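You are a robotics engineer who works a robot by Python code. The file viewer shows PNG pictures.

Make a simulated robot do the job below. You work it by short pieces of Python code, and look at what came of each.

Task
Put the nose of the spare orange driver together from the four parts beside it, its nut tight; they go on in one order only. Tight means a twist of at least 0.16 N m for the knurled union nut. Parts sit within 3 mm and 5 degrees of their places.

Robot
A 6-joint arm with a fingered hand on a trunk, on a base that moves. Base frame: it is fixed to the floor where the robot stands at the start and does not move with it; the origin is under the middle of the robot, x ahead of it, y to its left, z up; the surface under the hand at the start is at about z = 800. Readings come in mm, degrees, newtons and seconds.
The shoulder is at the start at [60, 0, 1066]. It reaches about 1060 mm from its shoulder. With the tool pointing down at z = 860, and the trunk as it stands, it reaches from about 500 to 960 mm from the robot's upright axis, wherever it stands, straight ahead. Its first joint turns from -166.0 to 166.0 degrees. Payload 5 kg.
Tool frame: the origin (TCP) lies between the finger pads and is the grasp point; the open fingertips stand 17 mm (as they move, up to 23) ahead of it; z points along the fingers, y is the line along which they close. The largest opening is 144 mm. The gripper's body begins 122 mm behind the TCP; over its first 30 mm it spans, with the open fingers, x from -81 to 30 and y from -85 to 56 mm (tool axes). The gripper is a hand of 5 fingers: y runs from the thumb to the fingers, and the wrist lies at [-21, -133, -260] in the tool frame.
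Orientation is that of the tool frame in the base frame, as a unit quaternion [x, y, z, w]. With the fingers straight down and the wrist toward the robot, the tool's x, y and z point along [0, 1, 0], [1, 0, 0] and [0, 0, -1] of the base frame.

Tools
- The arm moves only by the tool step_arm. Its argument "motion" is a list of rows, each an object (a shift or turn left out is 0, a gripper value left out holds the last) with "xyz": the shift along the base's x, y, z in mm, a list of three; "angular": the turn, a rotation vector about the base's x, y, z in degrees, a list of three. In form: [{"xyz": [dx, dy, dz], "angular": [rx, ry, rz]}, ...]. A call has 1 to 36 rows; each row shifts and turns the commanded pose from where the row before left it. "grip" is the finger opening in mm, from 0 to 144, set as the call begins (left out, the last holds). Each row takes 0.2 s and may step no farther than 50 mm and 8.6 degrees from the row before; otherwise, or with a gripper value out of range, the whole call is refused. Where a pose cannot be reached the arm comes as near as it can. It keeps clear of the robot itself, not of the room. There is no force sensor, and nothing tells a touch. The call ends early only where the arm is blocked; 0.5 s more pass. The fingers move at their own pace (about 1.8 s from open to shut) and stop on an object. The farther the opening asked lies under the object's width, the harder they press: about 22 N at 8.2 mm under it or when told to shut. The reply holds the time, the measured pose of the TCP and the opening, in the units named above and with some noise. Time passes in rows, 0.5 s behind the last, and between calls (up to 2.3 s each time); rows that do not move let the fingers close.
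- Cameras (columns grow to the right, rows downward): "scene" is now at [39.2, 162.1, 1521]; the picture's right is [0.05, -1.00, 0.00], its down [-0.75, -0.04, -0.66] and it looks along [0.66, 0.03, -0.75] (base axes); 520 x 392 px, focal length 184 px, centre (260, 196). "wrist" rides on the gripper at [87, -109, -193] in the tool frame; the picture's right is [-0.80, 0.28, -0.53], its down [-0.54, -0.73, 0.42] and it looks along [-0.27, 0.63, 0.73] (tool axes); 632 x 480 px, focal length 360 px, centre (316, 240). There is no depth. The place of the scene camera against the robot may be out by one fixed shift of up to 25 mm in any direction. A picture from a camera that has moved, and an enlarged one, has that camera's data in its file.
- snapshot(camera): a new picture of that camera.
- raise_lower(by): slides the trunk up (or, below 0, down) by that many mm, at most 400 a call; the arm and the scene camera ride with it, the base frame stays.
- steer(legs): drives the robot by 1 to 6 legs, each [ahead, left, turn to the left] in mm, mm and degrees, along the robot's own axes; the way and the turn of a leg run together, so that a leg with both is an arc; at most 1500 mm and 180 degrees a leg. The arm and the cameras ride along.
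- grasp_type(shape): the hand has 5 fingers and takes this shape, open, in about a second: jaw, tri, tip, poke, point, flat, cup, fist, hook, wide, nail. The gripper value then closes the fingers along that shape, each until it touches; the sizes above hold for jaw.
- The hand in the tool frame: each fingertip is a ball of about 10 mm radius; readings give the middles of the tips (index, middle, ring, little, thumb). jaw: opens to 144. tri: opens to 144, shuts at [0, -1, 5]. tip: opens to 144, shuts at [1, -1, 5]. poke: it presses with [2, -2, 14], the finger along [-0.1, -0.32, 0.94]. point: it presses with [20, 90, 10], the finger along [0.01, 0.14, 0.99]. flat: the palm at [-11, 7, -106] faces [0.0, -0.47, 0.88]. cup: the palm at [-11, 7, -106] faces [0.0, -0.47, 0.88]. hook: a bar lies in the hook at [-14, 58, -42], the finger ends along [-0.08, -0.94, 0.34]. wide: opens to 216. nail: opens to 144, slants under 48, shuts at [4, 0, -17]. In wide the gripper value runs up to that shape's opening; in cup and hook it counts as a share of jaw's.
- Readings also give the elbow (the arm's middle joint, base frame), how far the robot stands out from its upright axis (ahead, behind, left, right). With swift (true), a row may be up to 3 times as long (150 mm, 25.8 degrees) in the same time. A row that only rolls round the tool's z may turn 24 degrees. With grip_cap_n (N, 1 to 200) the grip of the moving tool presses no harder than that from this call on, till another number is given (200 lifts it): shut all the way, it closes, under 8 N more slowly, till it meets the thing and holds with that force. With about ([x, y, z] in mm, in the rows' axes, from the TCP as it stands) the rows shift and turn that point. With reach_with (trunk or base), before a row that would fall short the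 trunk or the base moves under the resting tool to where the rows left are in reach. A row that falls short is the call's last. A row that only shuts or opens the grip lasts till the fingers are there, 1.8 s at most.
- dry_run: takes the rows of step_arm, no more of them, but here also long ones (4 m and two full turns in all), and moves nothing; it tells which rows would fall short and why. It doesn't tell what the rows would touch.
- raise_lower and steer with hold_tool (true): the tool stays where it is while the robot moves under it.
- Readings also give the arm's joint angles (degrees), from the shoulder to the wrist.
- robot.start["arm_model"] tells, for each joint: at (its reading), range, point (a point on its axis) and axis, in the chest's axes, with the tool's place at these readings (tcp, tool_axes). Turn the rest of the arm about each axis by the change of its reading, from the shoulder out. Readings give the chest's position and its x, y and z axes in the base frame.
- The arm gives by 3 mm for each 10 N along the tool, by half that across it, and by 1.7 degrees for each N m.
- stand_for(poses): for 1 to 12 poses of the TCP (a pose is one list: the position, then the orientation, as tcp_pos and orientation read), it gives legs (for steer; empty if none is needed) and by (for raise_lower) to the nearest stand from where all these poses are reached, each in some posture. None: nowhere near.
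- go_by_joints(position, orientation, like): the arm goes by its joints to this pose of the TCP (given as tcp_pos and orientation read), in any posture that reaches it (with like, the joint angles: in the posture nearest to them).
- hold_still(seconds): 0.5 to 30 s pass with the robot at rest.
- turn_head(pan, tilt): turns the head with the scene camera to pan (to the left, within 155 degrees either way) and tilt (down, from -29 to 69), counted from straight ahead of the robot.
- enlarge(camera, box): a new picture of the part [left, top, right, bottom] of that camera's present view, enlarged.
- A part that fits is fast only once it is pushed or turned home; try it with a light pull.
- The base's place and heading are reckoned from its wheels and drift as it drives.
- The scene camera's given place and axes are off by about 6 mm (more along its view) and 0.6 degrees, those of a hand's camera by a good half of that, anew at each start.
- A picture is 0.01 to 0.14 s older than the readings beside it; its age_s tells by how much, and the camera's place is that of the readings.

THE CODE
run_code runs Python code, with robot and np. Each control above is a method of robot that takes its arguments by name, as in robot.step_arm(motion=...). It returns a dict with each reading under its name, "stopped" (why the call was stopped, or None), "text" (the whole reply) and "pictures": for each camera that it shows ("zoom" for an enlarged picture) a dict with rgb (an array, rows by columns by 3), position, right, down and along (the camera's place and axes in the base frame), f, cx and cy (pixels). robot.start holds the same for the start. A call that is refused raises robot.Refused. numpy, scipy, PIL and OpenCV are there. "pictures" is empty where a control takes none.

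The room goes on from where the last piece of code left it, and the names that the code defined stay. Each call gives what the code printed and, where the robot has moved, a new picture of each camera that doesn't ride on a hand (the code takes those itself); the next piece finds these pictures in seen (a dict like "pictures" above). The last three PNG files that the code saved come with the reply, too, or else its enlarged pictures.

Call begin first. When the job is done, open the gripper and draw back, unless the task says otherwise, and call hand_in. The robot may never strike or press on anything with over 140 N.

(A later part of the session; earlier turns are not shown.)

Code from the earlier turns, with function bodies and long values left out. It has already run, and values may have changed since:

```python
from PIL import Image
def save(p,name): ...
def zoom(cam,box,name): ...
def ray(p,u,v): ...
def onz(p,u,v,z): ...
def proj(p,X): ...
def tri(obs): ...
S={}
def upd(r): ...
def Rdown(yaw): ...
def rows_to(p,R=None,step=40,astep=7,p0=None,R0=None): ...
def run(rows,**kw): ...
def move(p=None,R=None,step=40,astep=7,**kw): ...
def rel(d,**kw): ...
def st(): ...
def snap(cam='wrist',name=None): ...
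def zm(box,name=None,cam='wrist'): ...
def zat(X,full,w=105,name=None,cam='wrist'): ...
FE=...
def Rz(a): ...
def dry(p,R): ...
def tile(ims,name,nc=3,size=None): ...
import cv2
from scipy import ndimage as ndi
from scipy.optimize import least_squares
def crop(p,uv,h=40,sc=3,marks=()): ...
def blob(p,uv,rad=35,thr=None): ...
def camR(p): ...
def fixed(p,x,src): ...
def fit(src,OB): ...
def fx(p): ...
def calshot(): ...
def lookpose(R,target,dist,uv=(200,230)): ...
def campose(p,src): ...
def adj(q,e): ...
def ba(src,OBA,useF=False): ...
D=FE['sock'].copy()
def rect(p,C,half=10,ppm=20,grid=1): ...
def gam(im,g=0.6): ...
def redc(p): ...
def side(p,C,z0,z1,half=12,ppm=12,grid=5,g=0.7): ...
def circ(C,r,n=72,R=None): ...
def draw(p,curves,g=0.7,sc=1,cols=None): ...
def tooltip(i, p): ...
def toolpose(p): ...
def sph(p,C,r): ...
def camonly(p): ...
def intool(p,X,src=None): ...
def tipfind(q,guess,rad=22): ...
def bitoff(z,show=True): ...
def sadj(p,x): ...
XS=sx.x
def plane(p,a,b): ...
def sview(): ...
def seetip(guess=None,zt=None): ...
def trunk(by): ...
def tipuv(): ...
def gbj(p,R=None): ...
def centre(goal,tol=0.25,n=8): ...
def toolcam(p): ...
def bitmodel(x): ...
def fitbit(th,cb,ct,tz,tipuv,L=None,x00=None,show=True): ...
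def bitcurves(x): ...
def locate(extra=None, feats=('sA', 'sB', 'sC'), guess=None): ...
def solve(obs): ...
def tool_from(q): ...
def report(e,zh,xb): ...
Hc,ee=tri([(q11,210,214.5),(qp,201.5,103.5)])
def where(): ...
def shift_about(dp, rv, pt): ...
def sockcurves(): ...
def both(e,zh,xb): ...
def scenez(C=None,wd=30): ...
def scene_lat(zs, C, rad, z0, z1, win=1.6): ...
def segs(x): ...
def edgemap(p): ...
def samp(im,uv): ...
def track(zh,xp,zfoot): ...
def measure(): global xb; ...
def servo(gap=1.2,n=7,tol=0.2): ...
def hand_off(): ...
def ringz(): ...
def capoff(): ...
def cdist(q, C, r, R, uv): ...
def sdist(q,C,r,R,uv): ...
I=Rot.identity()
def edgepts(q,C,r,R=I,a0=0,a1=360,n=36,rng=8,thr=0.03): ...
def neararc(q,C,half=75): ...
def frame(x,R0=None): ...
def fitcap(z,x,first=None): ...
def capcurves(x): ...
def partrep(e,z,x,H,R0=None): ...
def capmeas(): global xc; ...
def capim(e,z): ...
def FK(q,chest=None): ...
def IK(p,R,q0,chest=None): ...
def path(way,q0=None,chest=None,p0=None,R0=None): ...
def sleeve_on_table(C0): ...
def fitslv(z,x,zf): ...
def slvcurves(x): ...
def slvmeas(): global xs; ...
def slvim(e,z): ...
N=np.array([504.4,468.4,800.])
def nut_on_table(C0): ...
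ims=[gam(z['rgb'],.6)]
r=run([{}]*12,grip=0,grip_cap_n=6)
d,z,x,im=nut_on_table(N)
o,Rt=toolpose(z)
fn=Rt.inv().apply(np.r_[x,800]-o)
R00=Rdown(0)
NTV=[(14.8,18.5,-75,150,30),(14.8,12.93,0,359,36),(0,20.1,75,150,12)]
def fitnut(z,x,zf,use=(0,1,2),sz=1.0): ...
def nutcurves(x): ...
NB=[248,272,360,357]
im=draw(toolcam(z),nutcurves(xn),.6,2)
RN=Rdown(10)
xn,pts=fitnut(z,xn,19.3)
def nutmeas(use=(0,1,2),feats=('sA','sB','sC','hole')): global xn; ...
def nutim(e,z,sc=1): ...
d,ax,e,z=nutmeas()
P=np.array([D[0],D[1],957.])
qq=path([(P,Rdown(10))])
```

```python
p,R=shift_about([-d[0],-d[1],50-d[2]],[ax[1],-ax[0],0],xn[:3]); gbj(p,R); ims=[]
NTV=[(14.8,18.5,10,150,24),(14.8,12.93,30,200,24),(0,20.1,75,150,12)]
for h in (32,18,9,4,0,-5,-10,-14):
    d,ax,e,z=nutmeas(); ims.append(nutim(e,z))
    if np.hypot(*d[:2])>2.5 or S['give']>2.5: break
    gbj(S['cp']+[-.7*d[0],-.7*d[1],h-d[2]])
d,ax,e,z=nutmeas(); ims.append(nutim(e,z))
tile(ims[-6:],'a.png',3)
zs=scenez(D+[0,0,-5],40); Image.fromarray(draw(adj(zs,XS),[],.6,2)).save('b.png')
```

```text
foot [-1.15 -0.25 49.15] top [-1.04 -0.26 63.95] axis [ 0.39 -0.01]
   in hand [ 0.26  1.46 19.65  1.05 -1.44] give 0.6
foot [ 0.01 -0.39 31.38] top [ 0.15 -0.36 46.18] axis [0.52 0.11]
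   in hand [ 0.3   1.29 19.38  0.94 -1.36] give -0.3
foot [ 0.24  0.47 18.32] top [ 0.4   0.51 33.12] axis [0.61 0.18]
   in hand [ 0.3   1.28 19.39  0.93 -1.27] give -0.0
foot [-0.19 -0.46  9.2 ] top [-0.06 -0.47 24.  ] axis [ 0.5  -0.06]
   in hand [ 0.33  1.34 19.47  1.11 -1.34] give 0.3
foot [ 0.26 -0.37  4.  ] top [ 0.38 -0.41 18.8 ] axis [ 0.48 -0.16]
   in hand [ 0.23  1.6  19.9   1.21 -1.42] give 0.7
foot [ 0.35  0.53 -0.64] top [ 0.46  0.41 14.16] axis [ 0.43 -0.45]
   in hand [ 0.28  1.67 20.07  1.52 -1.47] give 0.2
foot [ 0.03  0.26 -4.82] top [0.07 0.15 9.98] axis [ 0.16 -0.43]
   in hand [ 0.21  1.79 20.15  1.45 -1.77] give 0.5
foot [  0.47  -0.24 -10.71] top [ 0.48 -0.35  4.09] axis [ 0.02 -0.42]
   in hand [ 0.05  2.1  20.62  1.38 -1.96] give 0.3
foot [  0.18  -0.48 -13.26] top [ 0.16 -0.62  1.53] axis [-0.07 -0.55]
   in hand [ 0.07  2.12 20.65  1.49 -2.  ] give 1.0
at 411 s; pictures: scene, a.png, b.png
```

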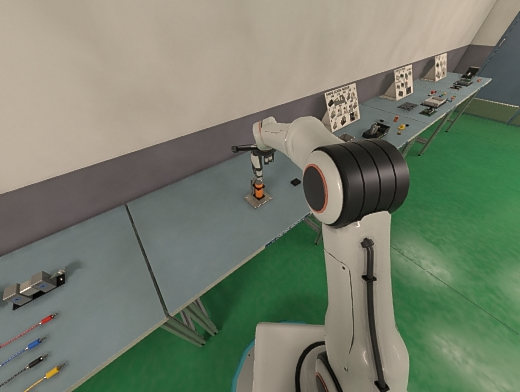

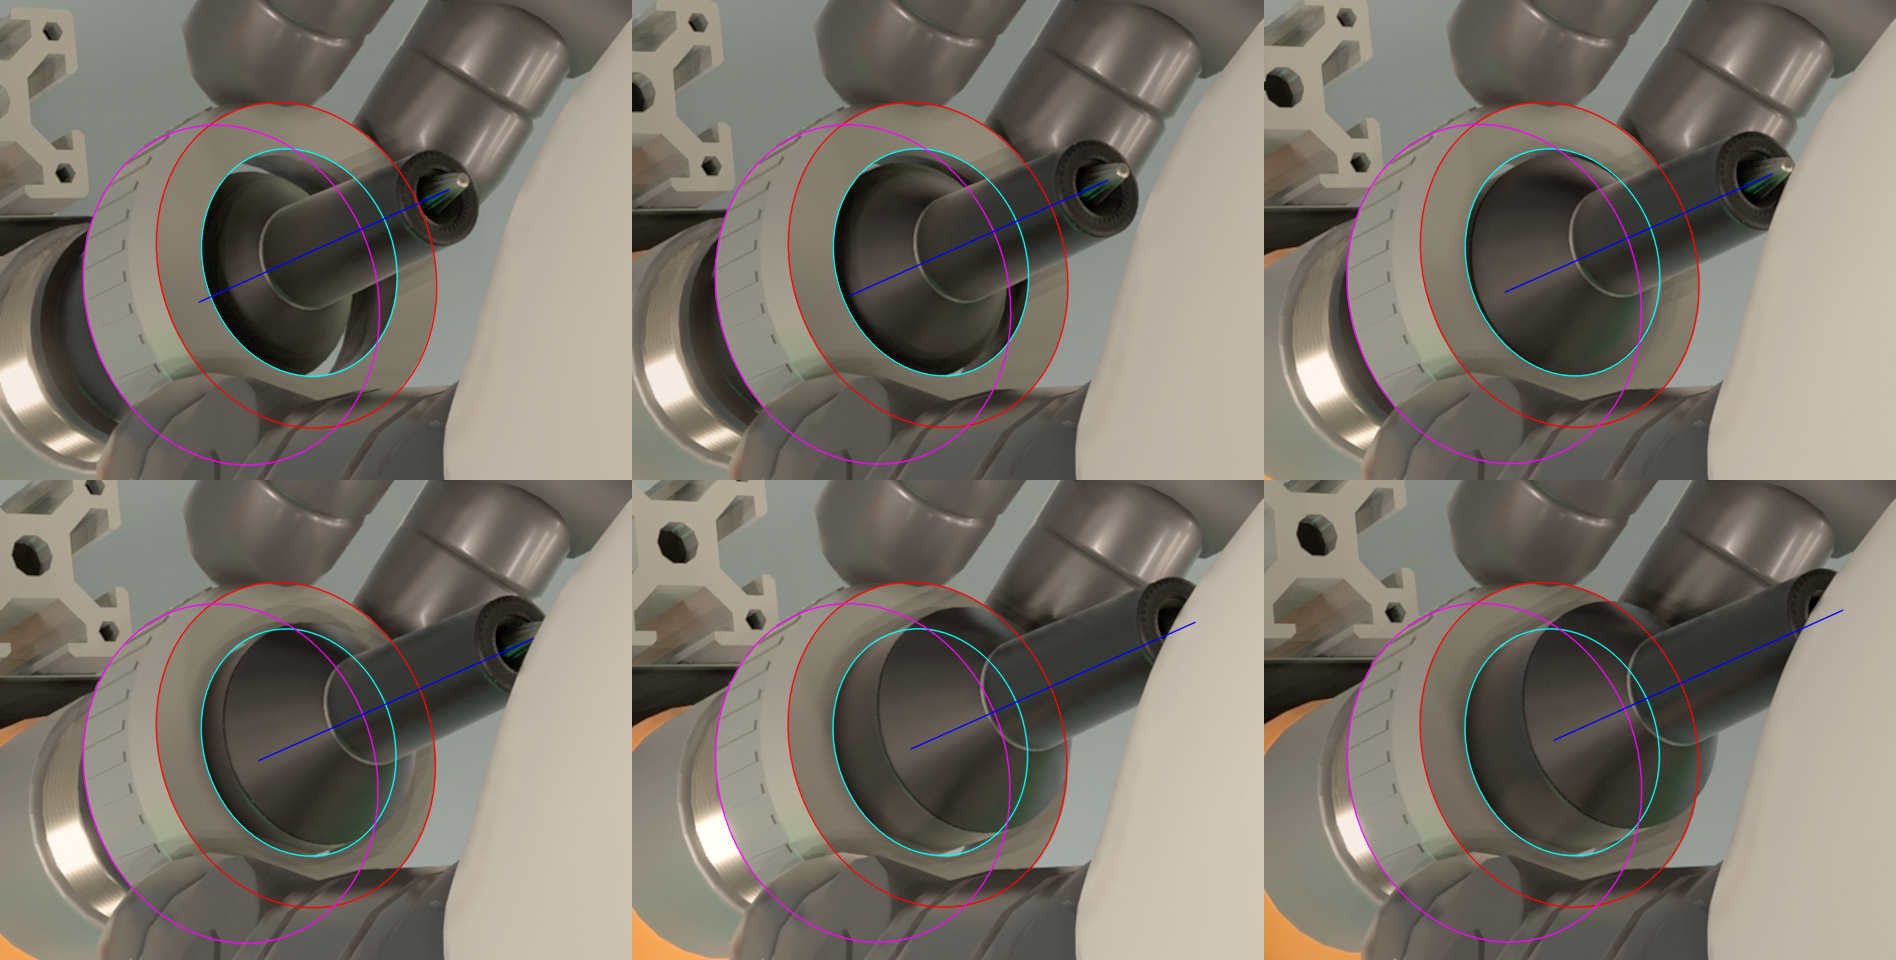

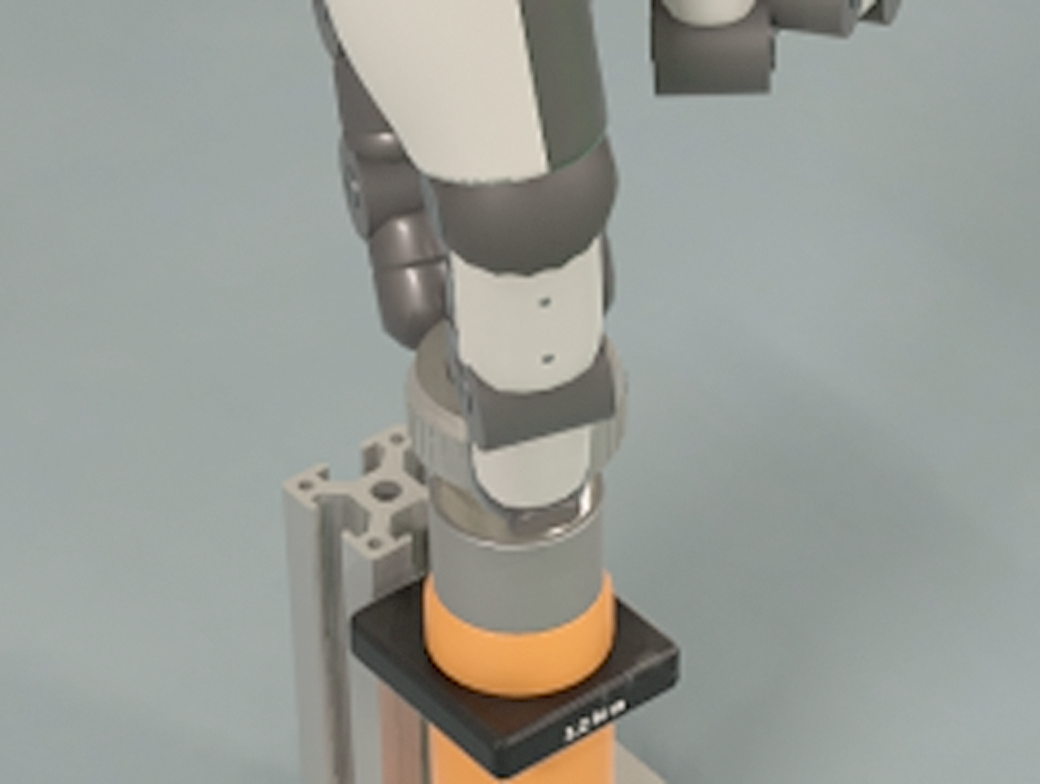

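```python
def nutmeas(use=(0,1,2),feats=('sA','sB','sC','hole'),zf=19.6,sz=.4):
    global xn
    w,obs=locate(feats=feats); e,rs=solve(obs)
    if np.abs(rs).max()>3: print('res',rs)
    z=zm(NB); xn,pts=fitnut(z,xn,zf,use,sz); d,ax=partrep(e,z,xn,14.8,R00); o,_=tool_from(adj(fx(z),e)); S['give']=o[2]-S['cp'][2]; print('   in hand',xn,'give %.1f tcp z %.1f'%(S['give'],o[2])); return d,ax,e,z
ims=[]; d,ax,e,z=nutmeas()
for i in range(7):
    gbj(S['cp']+[-.6*d[0],-.6*d[1],-2]); d,ax,e,z=nutmeas(); ims.append(nutim(e,z))
    if np.hypot(*d[:2])>2 or S['give']>2.2 or xn[2]<18.7: break
tile(ims[-3:],'a.png',3)
zs=scenez(D+[0,0,-15],30); Image.fromarray(draw(adj(zs,XS),[],.6,2)).save('b.png')
```

```text
foot [ -0.3   -0.37 -12.49] top [-0.26 -0.45  2.31] axis [ 0.17 -0.3 ]
   in hand [ 0.25  1.63 19.9   1.29 -1.72] give 1.0 tcp z 975.3
foot [ -0.05  -0.25 -15.17] top [-0.01 -0.31 -0.37] axis [ 0.13 -0.25]
   in hand [ 0.18  1.72 20.04  1.23 -1.76] give 0.5 tcp z 972.8
foot [ -0.13   0.24 -16.5 ] top [-0.03  0.16 -1.71] axis [ 0.38 -0.33]
   in hand [ 0.35  1.46 19.66  1.35 -1.57] give 0.8 tcp z 971.1
foot [  0.06  -0.14 -19.23] top [ 0.15 -0.17 -4.44] axis [ 0.35 -0.13]
   in hand [ 0.25  1.54 19.78  1.15 -1.6 ] give 0.2 tcp z 968.5
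foot [ -0.29   0.21 -20.28] top [-0.11  0.14 -5.48] axis [ 0.69 -0.26]
   in hand [ 0.42  1.5  19.61  1.37 -1.22] give 1.0 tcp z 967.3
foot [ -0.1    0.19 -20.65] top [ 0.06  0.05 -5.86] axis [ 0.62 -0.51]
   in hand [ 0.38  1.48 19.45  1.58 -1.31] give 2.4 tcp z 966.7
at 414 s; pictures: scene, a.png, b.png
```

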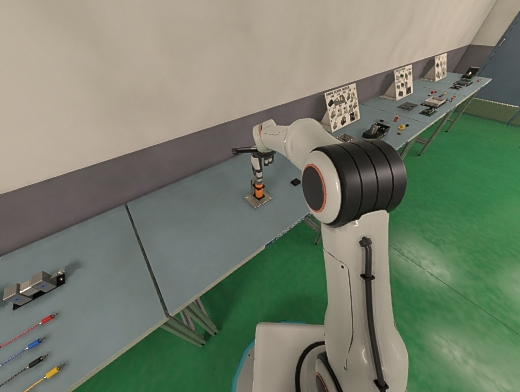

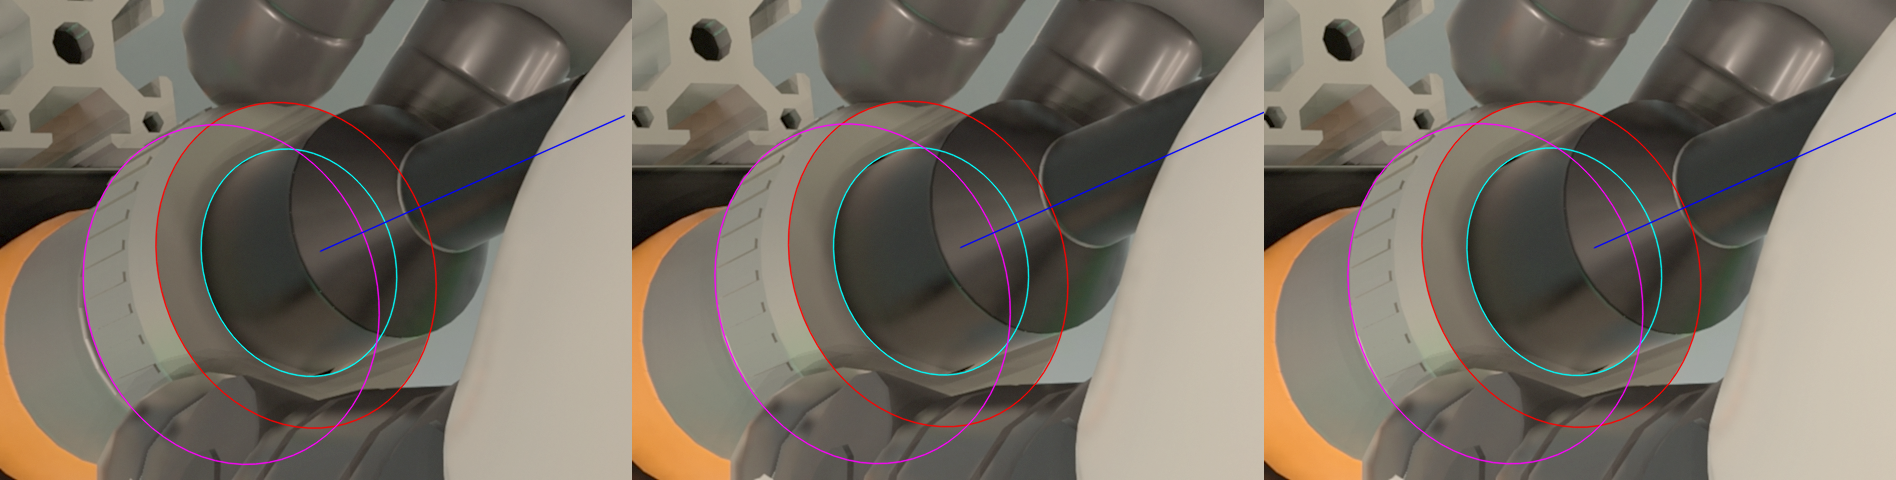

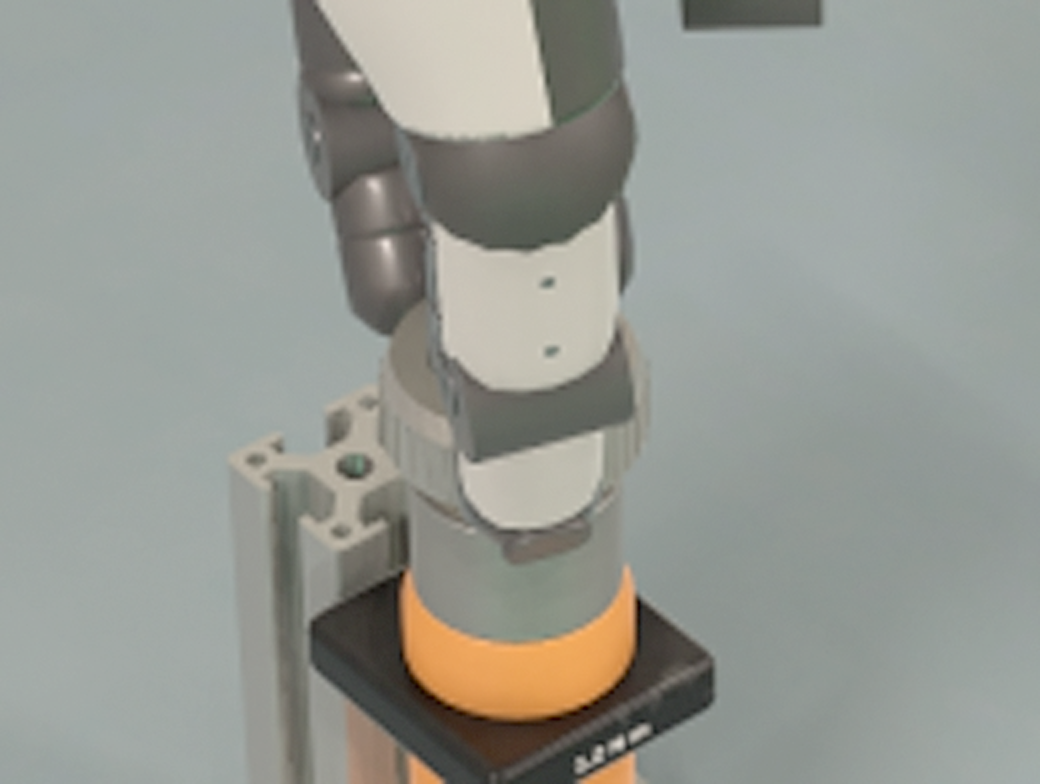

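```python
def turn_rows(deg,dz=0,pt=None,step=7.5):
    pt=xn[:3] if pt is None else pt; n=int(np.ceil(abs(deg)/step)); C=S['cp']+S['cR'].apply(pt); p=S['cp'].copy(); R=S['cR']; rows=[]
    for i in range(n):
        R=Rz(deg/n)*R; pn=C+[0,0,dz*(i+1)/n]-R.apply(pt); rows.append(dict(xyz=list(map(float,pn-p)),angular=[0,0,deg/n])); p=pn
    return rows
def yaw(): v=S['cR'].apply([0,1,0]); return np.degrees(np.arctan2(v[1],v[0]))
ims=[nutim(e,z)]
run(turn_rows(-32)); d,ax,e,z=nutmeas(feats=('sA','sB','hole')); ims.append(nutim(e,z)); st()
run(turn_rows(-32)); d,ax,e,z=nutmeas(feats=('sA','sB','hole')); ims.append(nutim(e,z)); st()
tile(ims,'a.png',3); w=snap('wrist','b.png')
```

```text
foot [ -0.14  -0.02 -21.09] top [-0.11 -0.1  -6.29] axis [ 0.11 -0.31]
   in hand [ 0.13  1.91 19.84  0.93 -1.45] give 2.4 tcp z 966.7
cmd [753.86 205.85 964.3 ] meas [752.4 205.2 964.9] dp [-1.46 -0.65  0.6 ] dR [ 0.07 -0.52 -0.02] open 25.7 q [-22.5, 31.9, 0.0, 79.9, -49.0, 55.0, 48.8] chestz 1068.2 t 415.2
foot [ -0.3    0.01 -21.06] top [-0.4  -0.03 -6.26] axis [-0.37 -0.17]
   in hand [-0.36  2.23 19.78  0.87 -2.05] give 2.4 tcp z 966.7
cmd [754.38 206.31 964.3 ] meas [754.5 206.7 965.8] dp [0.12 0.39 1.5 ] dR [ 0.29 -0.26  0.14] open 25.8 q [-26.0, 42.4, 0.0, 63.0, -61.4, 85.6, 65.6] chestz 1068.2 t 416.5
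at 416 s; pictures: scene, a.png, b.png
```

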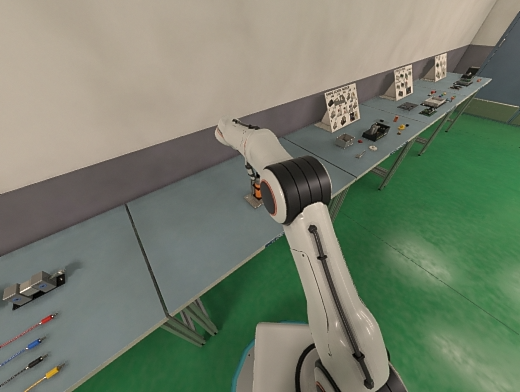

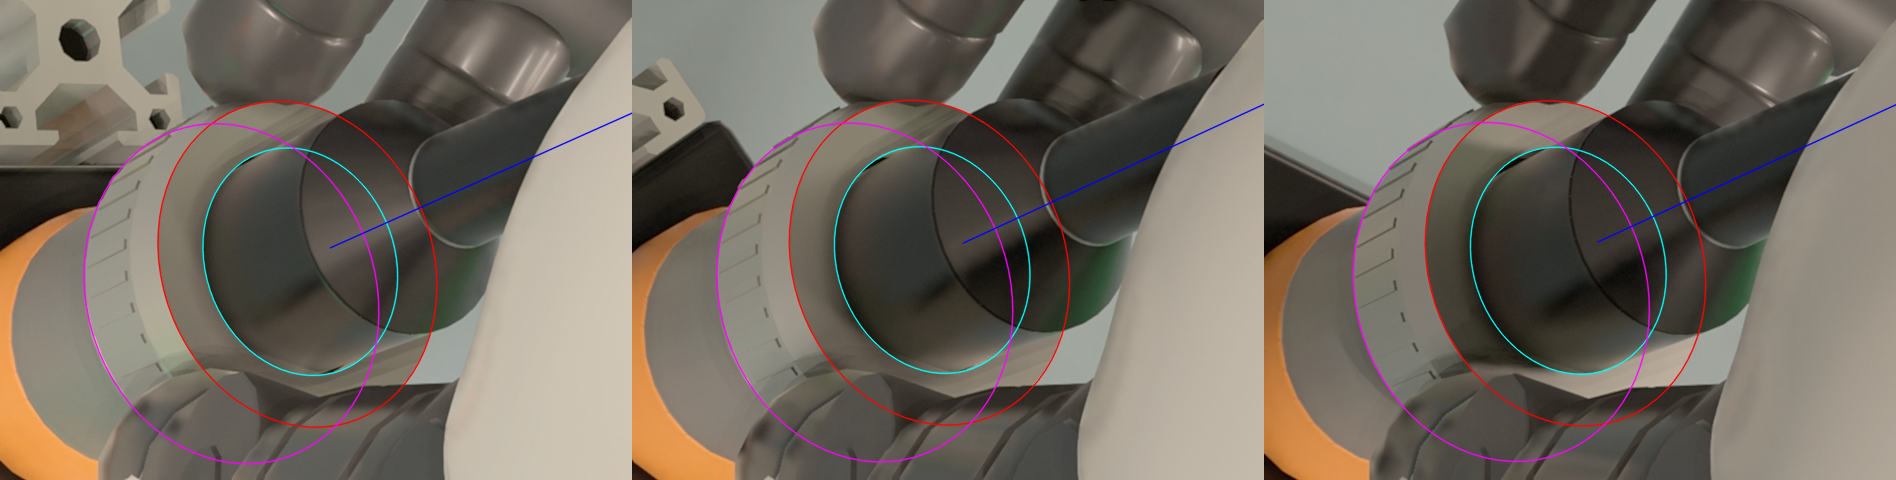

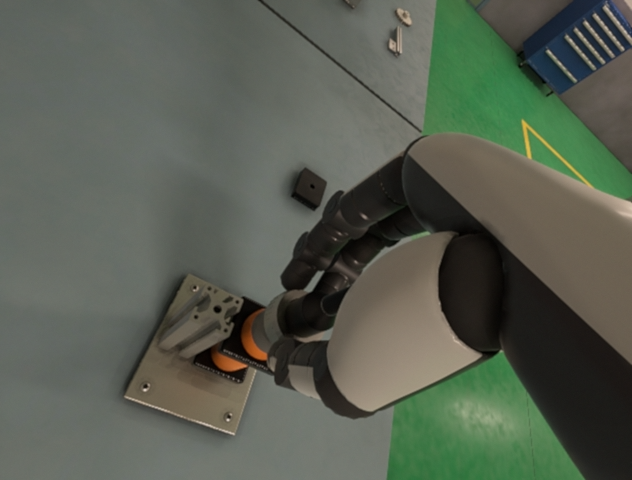

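```python
gbj(S['cp']+[0,0,1.5]); run([{}]*7,grip=52)
AX=np.array([0.1,1.0,11.3])   # nut foot in the tool frame for turning
NZ=946.8
def nutpose(y,nz): R=Rdown(y); return np.array([D[0],D[1],nz])-R.apply(AX),R
def arc(y1,nz,step=8):
    y0=yaw(); n=max(1,int(np.ceil(abs(y1-y0)/step))); z0=(S['cp']+S['cR'].apply(AX))[2]; rows=[]; p0,R0=S['cp'],S['cR']
    for i in range(1,n+1):
        p,R=nutpose(y0+(y1-y0)*i/n,z0+(nz-z0)*i/n); rows.append(dict(xyz=list(map(float,p-p0)),angular=list(map(float,(R*R0.inv()).as_rotvec(degrees=True))))); p0,R0=p,R
    return rows
run(arc(10,NZ+8)); run(arc(10.01,NZ)); upd(robot.hold_still(seconds=.5))
def nutworld(feats=('sA','sB','sC','hole')):
    w,obs=locate(feats=feats); e,rs=solve(obs); z=zm([250,262,362,347]); q=adj(fx(z),e); x=np.array([D[0],D[1],NZ]); a0,a1=neararc(q,D,60)
    for rg in (12,6,3):
        L=[(14.8,18.5,a0-25,a1-20),(14.8,12.93,a0,a1),(0,20.1,a0,a1-40)]
        P=[edgepts(q,x+[0,0,h],r,I,b0,b1,20,rg,.04) for h,r,b0,b1 in L]
        x=least_squares(lambda x:np.r_[[cdist(q,x+[0,0,h],r,I,u)/.08 for (h,r,_,_),pp in zip(L,P) for u in pp],(x[:2]-D[:2])/.02],x,loss='cauchy').x
    o,Rt=tool_from(q); v=Rt.apply([0,1,0]); yw=np.degrees(np.arctan2(v[1],v[0]))
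    print('nut foot z %.2f'%x[2],'hand axis off',(o+Rt.apply(AX)-[D[0],D[1],x[2]]),'yaw %.2f cmd %.2f'%(yw,yaw()),'res %.1f'%np.abs(rs).max())
    return x[2],draw(q,[circ(x+[0,0,h],r) for h,r,_,_ in L],.65,1),q
nz,im,q=nutworld(); Image.fromarray(im).save('a.png')
zs=scenez(D+[0,0,-15],30); save(zs,'b.png')
```

```text
nut foot z 948.55 hand axis off [ 1.89  0.37 -3.39] yaw 9.20 cmd 10.01 res 16.3
at 423 s; pictures: scene, a.png, b.png
```

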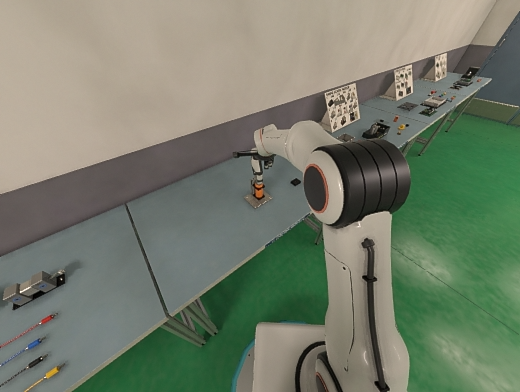

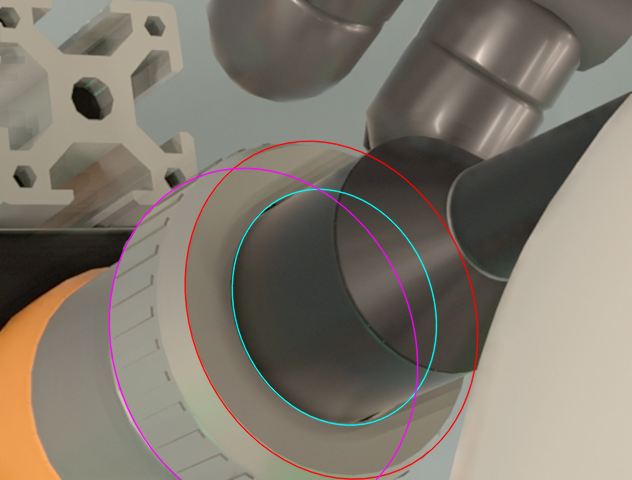

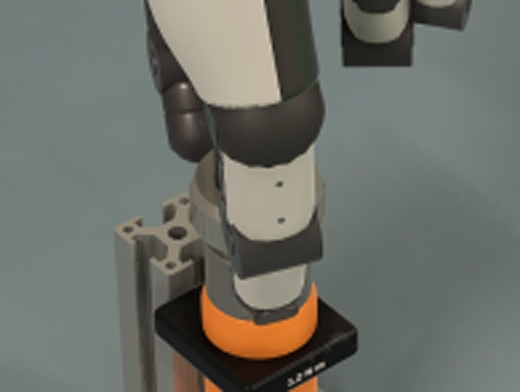

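```python
FE['sD']=FE['sA']+FE['sC']-FE['sB']
def nutworld(feats=('sA','sB','sC')):
    w,obs=locate(feats=feats); e,rs=solve(obs); z=zm([250,262,362,347]); q=adj(fx(z),e); x=np.array([D[0],D[1],NZ]); a0,a1=neararc(q,D,60)
    for rg in (10,5,3):
        L=[(14.8,18.5,a0-25,a1-20,1),(14.8,12.93,a0,a1,1),(0,20.1,a0,a1-40,1),(983,12.42,a0-70,a1+10,0)]
        cen=lambda x,h,k: np.array([x[0],x[1],k*x[2]+h])
        P=[edgepts(q,cen(x,h,k),r,I,b0,b1,24,rg,.03) for h,r,b0,b1,k in L]
        x=least_squares(lambda x:np.r_[[cdist(q,cen(x,h,k),r,I,u)/.08 for (h,r,_,_,k),pp in zip(L,P) for u in pp],(x[:2]-D[:2])/.3],x,loss='cauchy').x
    o,Rt=tool_from(q); v=Rt.apply([0,1,0]); yw=np.degrees(np.arctan2(v[1],v[0]))
    print('nut foot z %.2f'%x[2],x[:2]-D[:2],'hand axis off',(o+Rt.apply(AX)-x),'yaw %.2f cmd %.2f'%(yw,yaw()),'res %.1f'%np.abs(rs).max())
    return x[2],draw(q,[circ(cen(x,h,k),r) for h,r,_,_,k in L],.65,1),q
nz,im,q=nutworld(); Image.fromarray(im).save('a.png')
```

```text
nut foot z 944.09 [-0.09 -1.54] hand axis off [ 0.83  0.89 -0.99] yaw 9.19 cmd 10.01 res 11.9
at 423 s; pictures: a.png
```

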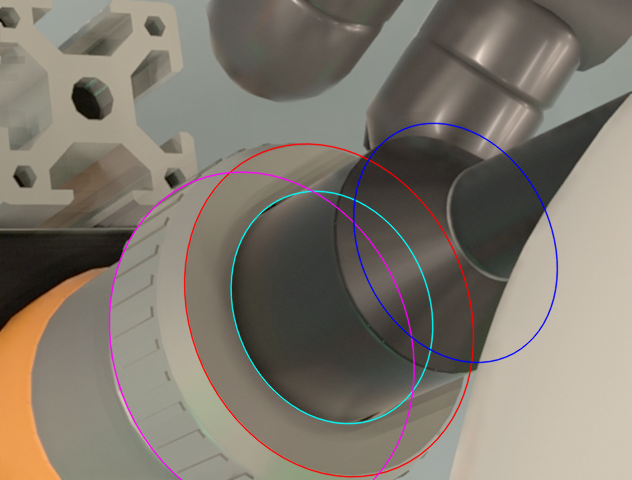

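```python
def blob2(p,uv,rad=22):
    g=ndi.gaussian_filter(p['rgb'].astype(float).mean(2),0.8); u,v=int(uv[0]),int(uv[1]); h=rad+22
    if u<h or v<h or u>g.shape[1]-h or v>g.shape[0]-h: return None
    s=g[v-h:v+h,u-h:u+h]; sm=ndi.gaussian_filter(s,2); c=sm[22:-22,22:-22]; iy,ix=np.unravel_index(c.argmin(),c.shape); iy+=22; ix+=22
    yy,xx=np.mgrid[:2*h,:2*h]; rr=np.hypot(yy-iy,xx-ix); bg=np.median(s[(rr>16)&(rr<24)])
    if bg<2.2*s[iy,ix]: return None
    lab,n=ndi.label(s<=s[iy,ix]+.45*(bg-s[iy,ix])); m=ndi.binary_fill_holes(lab==lab[iy,ix])
    if lab[iy,ix]==0 or not 200<m.sum()<1000 or m[0].any() or m[-1].any() or m[:,0].any() or m[:,-1].any(): return None
    cy,cx=ndi.center_of_mass(m); return np.array([u-h+cx+.5,v-h+cy+.5])
def locate2():
    w=snap(); wf=fx(w); obs=[]; used=[]
    for k in ('sA','sB','sC','sD'):
        u,v=proj(wf,FE[k])
        if not(15<u<615 and 15<v<465): continue
        q=fx(zat(FE[k],wf,105)); uv=blob2(q,proj(q,FE[k]))
        if uv is not None: obs.append((q,FE[k],uv,0.5 if k!='sD' else 1.)); used.append(k)
    # big hole of the post, by its rim
    q=fx(zat(Hc,wf,105)); P=edgepts(q,Hc,3.3,I,0,360,24,14,.1)
    if len(P)>15:
        s=least_squares(lambda x:[cdist(q,np.r_[x[:2],Hc[2]],x[2],I,u) for u in P],[Hc[0],Hc[1],3.3],loss='cauchy',f_scale=.1)
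        if np.median(np.abs(s.fun))<.1 and 3<s.x[2]<3.6: obs.append((q,Hc,proj(q,np.r_[s.x[:2],Hc[2]]),1.)); used.append('post')
    e,rs=solve(obs) if obs else (np.zeros(6),np.zeros(1))
    return w,e,rs,used
def nutworld():
    w,e,rs,used=locate2(); z=zm([250,262,362,347]); q=adj(fx(z),e); x=np.array([D[0],D[1],NZ]); a0,a1=neararc(q,D,60)
    for rg in (10,5,3):
        L=[(14.8,18.5,a0-25,a1-20,1),(14.8,12.93,a0,a1,1),(0,20.1,a0,a1-40,1),(983,12.42,a0-70,a1+10,0)]
        cen=lambda x,h,k: np.array([x[0],x[1],k*x[2]+h])
        P=[edgepts(q,cen(x,h,k),r,I,b0,b1,24,rg,.03) for h,r,b0,b1,k in L]
        x=least_squares(lambda x:np.r_[[cdist(q,cen(x,h,k),r,I,u)/.08 for (h,r,_,_,k),pp in zip(L,P) for u in pp],(x[:2]-D[:2])/.3],x,loss='cauchy').x
    o,Rt=tool_from(q); v=Rt.apply([0,1,0]); yw=np.degrees(np.arctan2(v[1],v[0])); S['yw']=yw; S['off']=o+Rt.apply(AX)-x
    print('nut foot z %.2f'%x[2],x[:2]-D[:2],'hand axis off',S['off'],'yaw %.2f cmd %.2f'%(yw,yaw()),'res %.1f'%np.abs(rs).max(),used)
    return x[2],draw(q,[circ(cen(x,h,k),r) for h,r,_,_,k in L],.65,1),q
nz,im,q=nutworld(); Image.fromarray(im).save('a.png'); snap('wrist','b.png');
```

```text
nut foot z 947.57 [-0.37  0.14] hand axis off [ 0.4   0.99 -0.06] yaw 9.88 cmd 10.01 res 0.6 ['sA', 'sB', 'post']
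at 423 s; pictures: a.png, b.png
```

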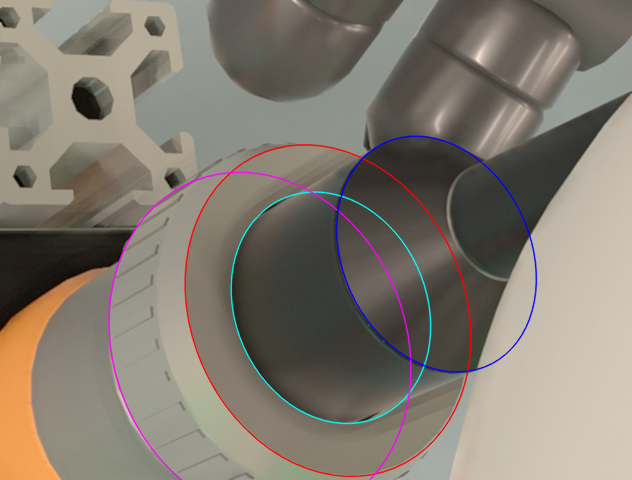

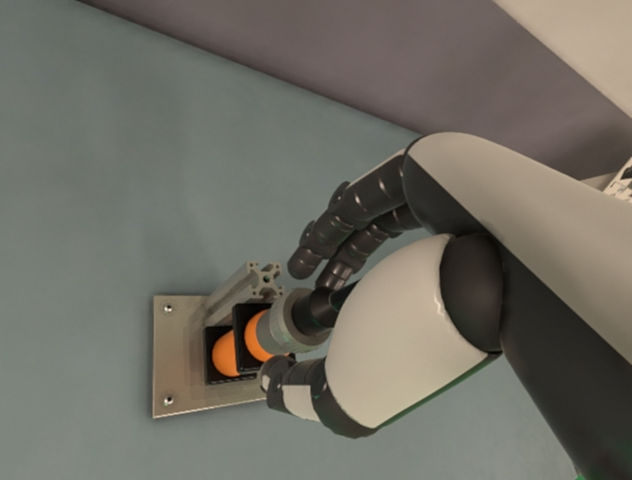

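```python
NZ=947.2
def knurl(q,nz):
    # brightness along the knurl's ring, against the angle in the hand's frame; returns the 10-degree phase
    o,Rt=tool_from(q); v=Rt.apply([0,1,0]); y0=np.degrees(np.arctan2(v[1],v[0])); a=np.arange(85,145,.1)
    P=np.stack([D[0]+20.15*np.cos(np.radians(a+y0))[None]+0*np.arange(6)[:,None],D[1]+20.15*np.sin(np.radians(a+y0))[None]+0*np.arange(6)[:,None],nz+np.linspace(3,9,6)[:,None]+0*a[None]],-1)
    pr=samp(q['rgb'].astype(np.float32),proj(q,P)).mean((0,2)); pr=pr-ndi.gaussian_filter1d(pr,20)
    f=(np.arange(len(a))%100); m=np.array([pr[f==i].mean() for i in range(100)]); return (85+m.argmin()*.1)%10
run(arc(80,NZ)); st(); nz,im0,q=nutworld()
r=run([{}]*9,grip=0,grip_cap_n=8); print(r['opening'],r['fingertips'][0],r['fingertips'][1],r['fingertips'][4]); nz,im,q=nutworld(); print('phase',knurl(q,nz)); ims=[im0,im]
for y in (45,10,-25,-60):
    run(arc(y,NZ-0.5-(80-y)/360*1.5)); nz,im,q=nutworld(); print('phase',knurl(q,nz)); ims.append(im)
tile(ims,'a.png',3)
```

```text
cmd [755.03 205.04 958.5 ] meas [753.7 204.9 957.5] dp [-1.33 -0.14 -1.  ] dR [ 0.22 -0.13  0.13] open 51.6 q [-5.6, 47.1, 0.0, 56.9, 14.9, 82.3, -110.1] chestz 1068.5 t 425.2
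nut foot z 947.34 [ 0.19 -0.18] hand axis off [ 0.13  0.34 -0.44] yaw 80.17 cmd 80.00 res 0.4 ['sA', 'sB', 'sC']
30.1 [12.5, 24.7, 5.9] [-13.1, 25.4, 5.1] [-0.3, -28.9, 3.1]
nut foot z 947.35 [-0.12 -0.05] hand axis off [-0.27  0.82 -0.19] yaw 79.97 cmd 80.00 res 0.4 ['sA', 'sB', 'sC']
phase 9.599999999999994
nut foot z 947.46 [-0.5  -0.17] hand axis off [ 0.3  1.2 -0.5] yaw 44.94 cmd 45.00 res 0.5 ['sA', 'sB', 'sC']
phase 1.7000000000000028
nut foot z 947.98 [-0.76  0.51] hand axis off [ 0.87  0.73 -0.41] yaw 10.03 cmd 10.00 res 2.1 ['sA', 'sB', 'sC', 'post']
phase 1.2000000000000028
nut foot z 947.33 [-0.53 -0.  ] hand axis off [-0.87  3.09  5.28] yaw -25.08 cmd -25.00 res 15.8 ['sA', 'sB', 'sC', 'post']
phase 2.299999999999997
nut foot z 947.02 [-0.19  0.49] hand axis off [ 0.49 -0.11 -0.24] yaw -60.25 cmd -60.00 res 2.0 ['sA', 'sB', 'sD', 'post']
phase 1.7999999999999972
at 434 s; pictures: scene, a.png
```

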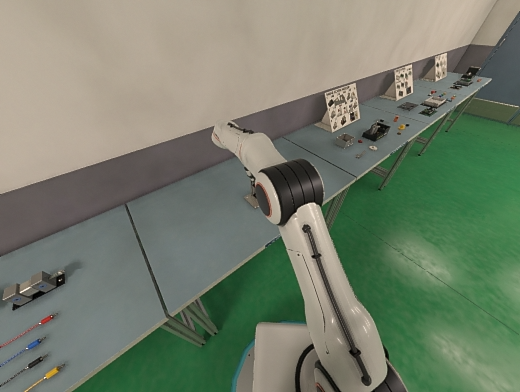

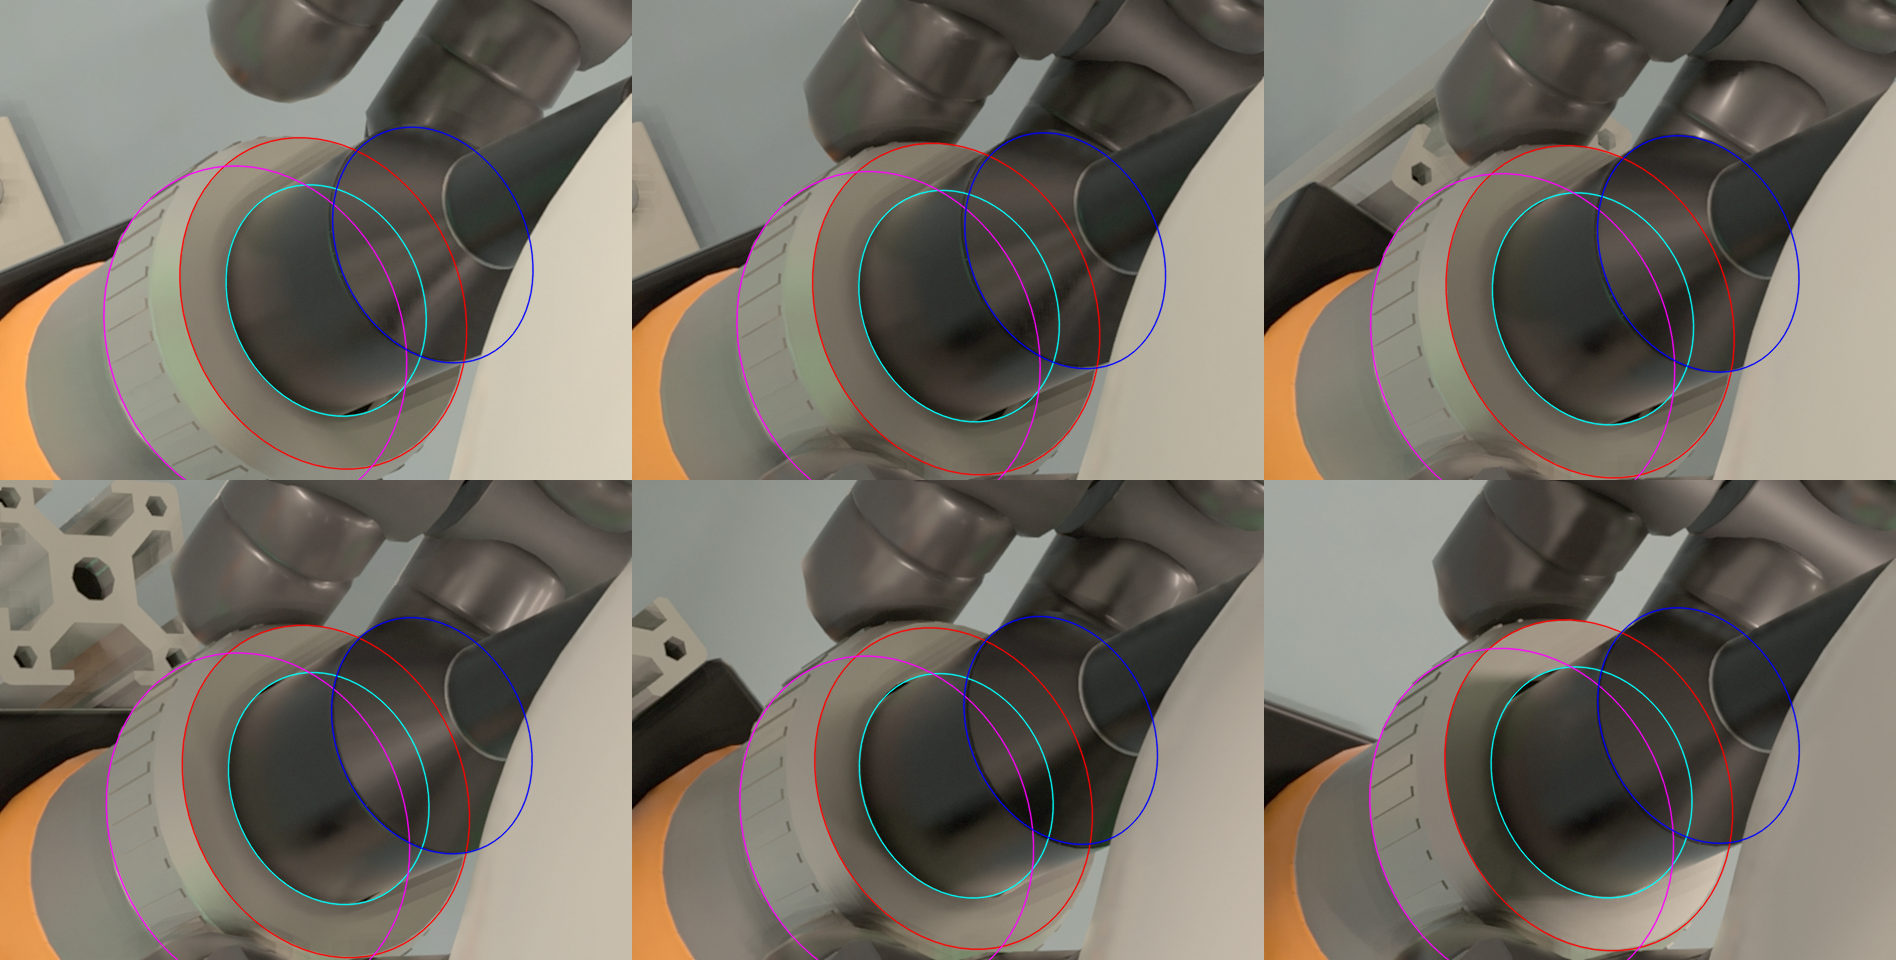

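```python
_solve=solve
def solve(obs):
    e,rs=_solve(obs)
    if np.abs(rs).max()>3 and len(obs)>2:
        c=[_solve(obs[:i]+obs[i+1:]) for i in range(len(obs))]; e,rs=min(c,key=lambda t:(t[1]**2).sum()+((t[0][:3]/.6)**2).sum()+((t[0][3:]/.08)**2).sum())
    return e,rs
TOT=204; LOG=[]
def stroke(cap=8,push=.8,checks=(10,-60)):
    global NZ,TOT
    run([{}]*6,grip=50); run(arc(80,NZ)); nz,im0,q=nutworld(); LOG.append((TOT,nz)); NZ=nz-.2
    r=run([{}]*8,grip=0,grip_cap_n=cap); ims=[im0]; ph=[]
    for y in checks:
        run(arc(y,NZ-push-(80-y)/360*1.5)); nz2,im,q=nutworld(); ph.append(round(knurl(q,nz2),1)); ims.append(im)
    TOT+=80-checks[-1]; print('total',TOT,'phases',ph); return ims
ims=[]
for k in range(3): ims+=stroke(checks=(60,10,-60))[1:]
print(LOG); tile(ims[-6:],'a.png',3)
```

```text
nut foot z 946.91 [ 0.1  -0.44] hand axis off [0.55 1.21 1.66] yaw 79.91 cmd 80.00 res 0.3 ['sA', 'sB', 'sC']
nut foot z 946.87 [-0.47 -0.14] hand axis off [-0.03  0.5   0.71] yaw 59.94 cmd 60.00 res 0.4 ['sA', 'sB', 'sC']
nut foot z 947.00 [-0.58  0.41] hand axis off [0.66 0.29 0.28] yaw 10.07 cmd 10.00 res 0.7 ['sA', 'sB', 'post']
nut foot z 946.71 [-0.07  0.53] hand axis off [0.19 0.11 0.5 ] yaw -59.94 cmd -60.00 res 1.8 ['sA', 'sB', 'sD', 'post']
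total 344 phases [np.float64(3.0), np.float64(1.6), np.float64(3.6)]
nut foot z 946.41 [ 0.14 -0.27] hand axis off [0.14 1.54 2.62] yaw 80.21 cmd 80.00 res 0.5 ['sA', 'sB', 'sC']
nut foot z 946.40 [-0.28 -0.28] hand axis off [-0.34  1.51  1.97] yaw 60.09 cmd 60.00 res 0.6 ['sA', 'sB', 'sC']
nut foot z 946.54 [-0.53  0.38] hand axis off [1.47 0.51 1.62] yaw 9.87 cmd 10.00 res 0.5 ['sA', 'sB', 'sC', 'post']
nut foot z 945.88 [-0.21  0.53] hand axis off [ 0.89 -0.82  2.06] yaw -59.98 cmd -60.00 res 2.5 ['sA', 'sB', 'sD', 'post']
total 484 phases [np.float64(5.0), np.float64(2.8), np.float64(3.8)]
nut foot z 946.00 [ 0.03 -0.4 ] hand axis off [0.33 0.68 3.38] yaw 80.22 cmd 80.00 res 0.5 ['sA', 'sB', 'sC']
nut foot z 945.90 [-0.26 -0.05] hand axis off [-0.2   1.1   2.53] yaw 59.75 cmd 60.00 res 0.7 ['sA', 'sB', 'sC']
nut foot z 945.99 [-0.35  0.5 ] hand axis off [0.6  0.57 3.12] yaw 10.21 cmd 10.00 res 2.2 ['sA', 'sB', 'sC', 'post']
nut foot z 945.72 [-0.19  0.74] hand axis off [ 0.84 -0.72  2.52] yaw -59.76 cmd -60.00 res 2.2 ['sA', 'sB', 'sD', 'post']
total 624 phases [np.float64(8.1), np.float64(6.5), np.float64(8.1)]
[(204, np.float64(946.9106561425336)), (344, np.float64(946.4080270378834)), (484, np.float64(946.0032939821169))]
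at 474 s; pictures: scene, a.png
```

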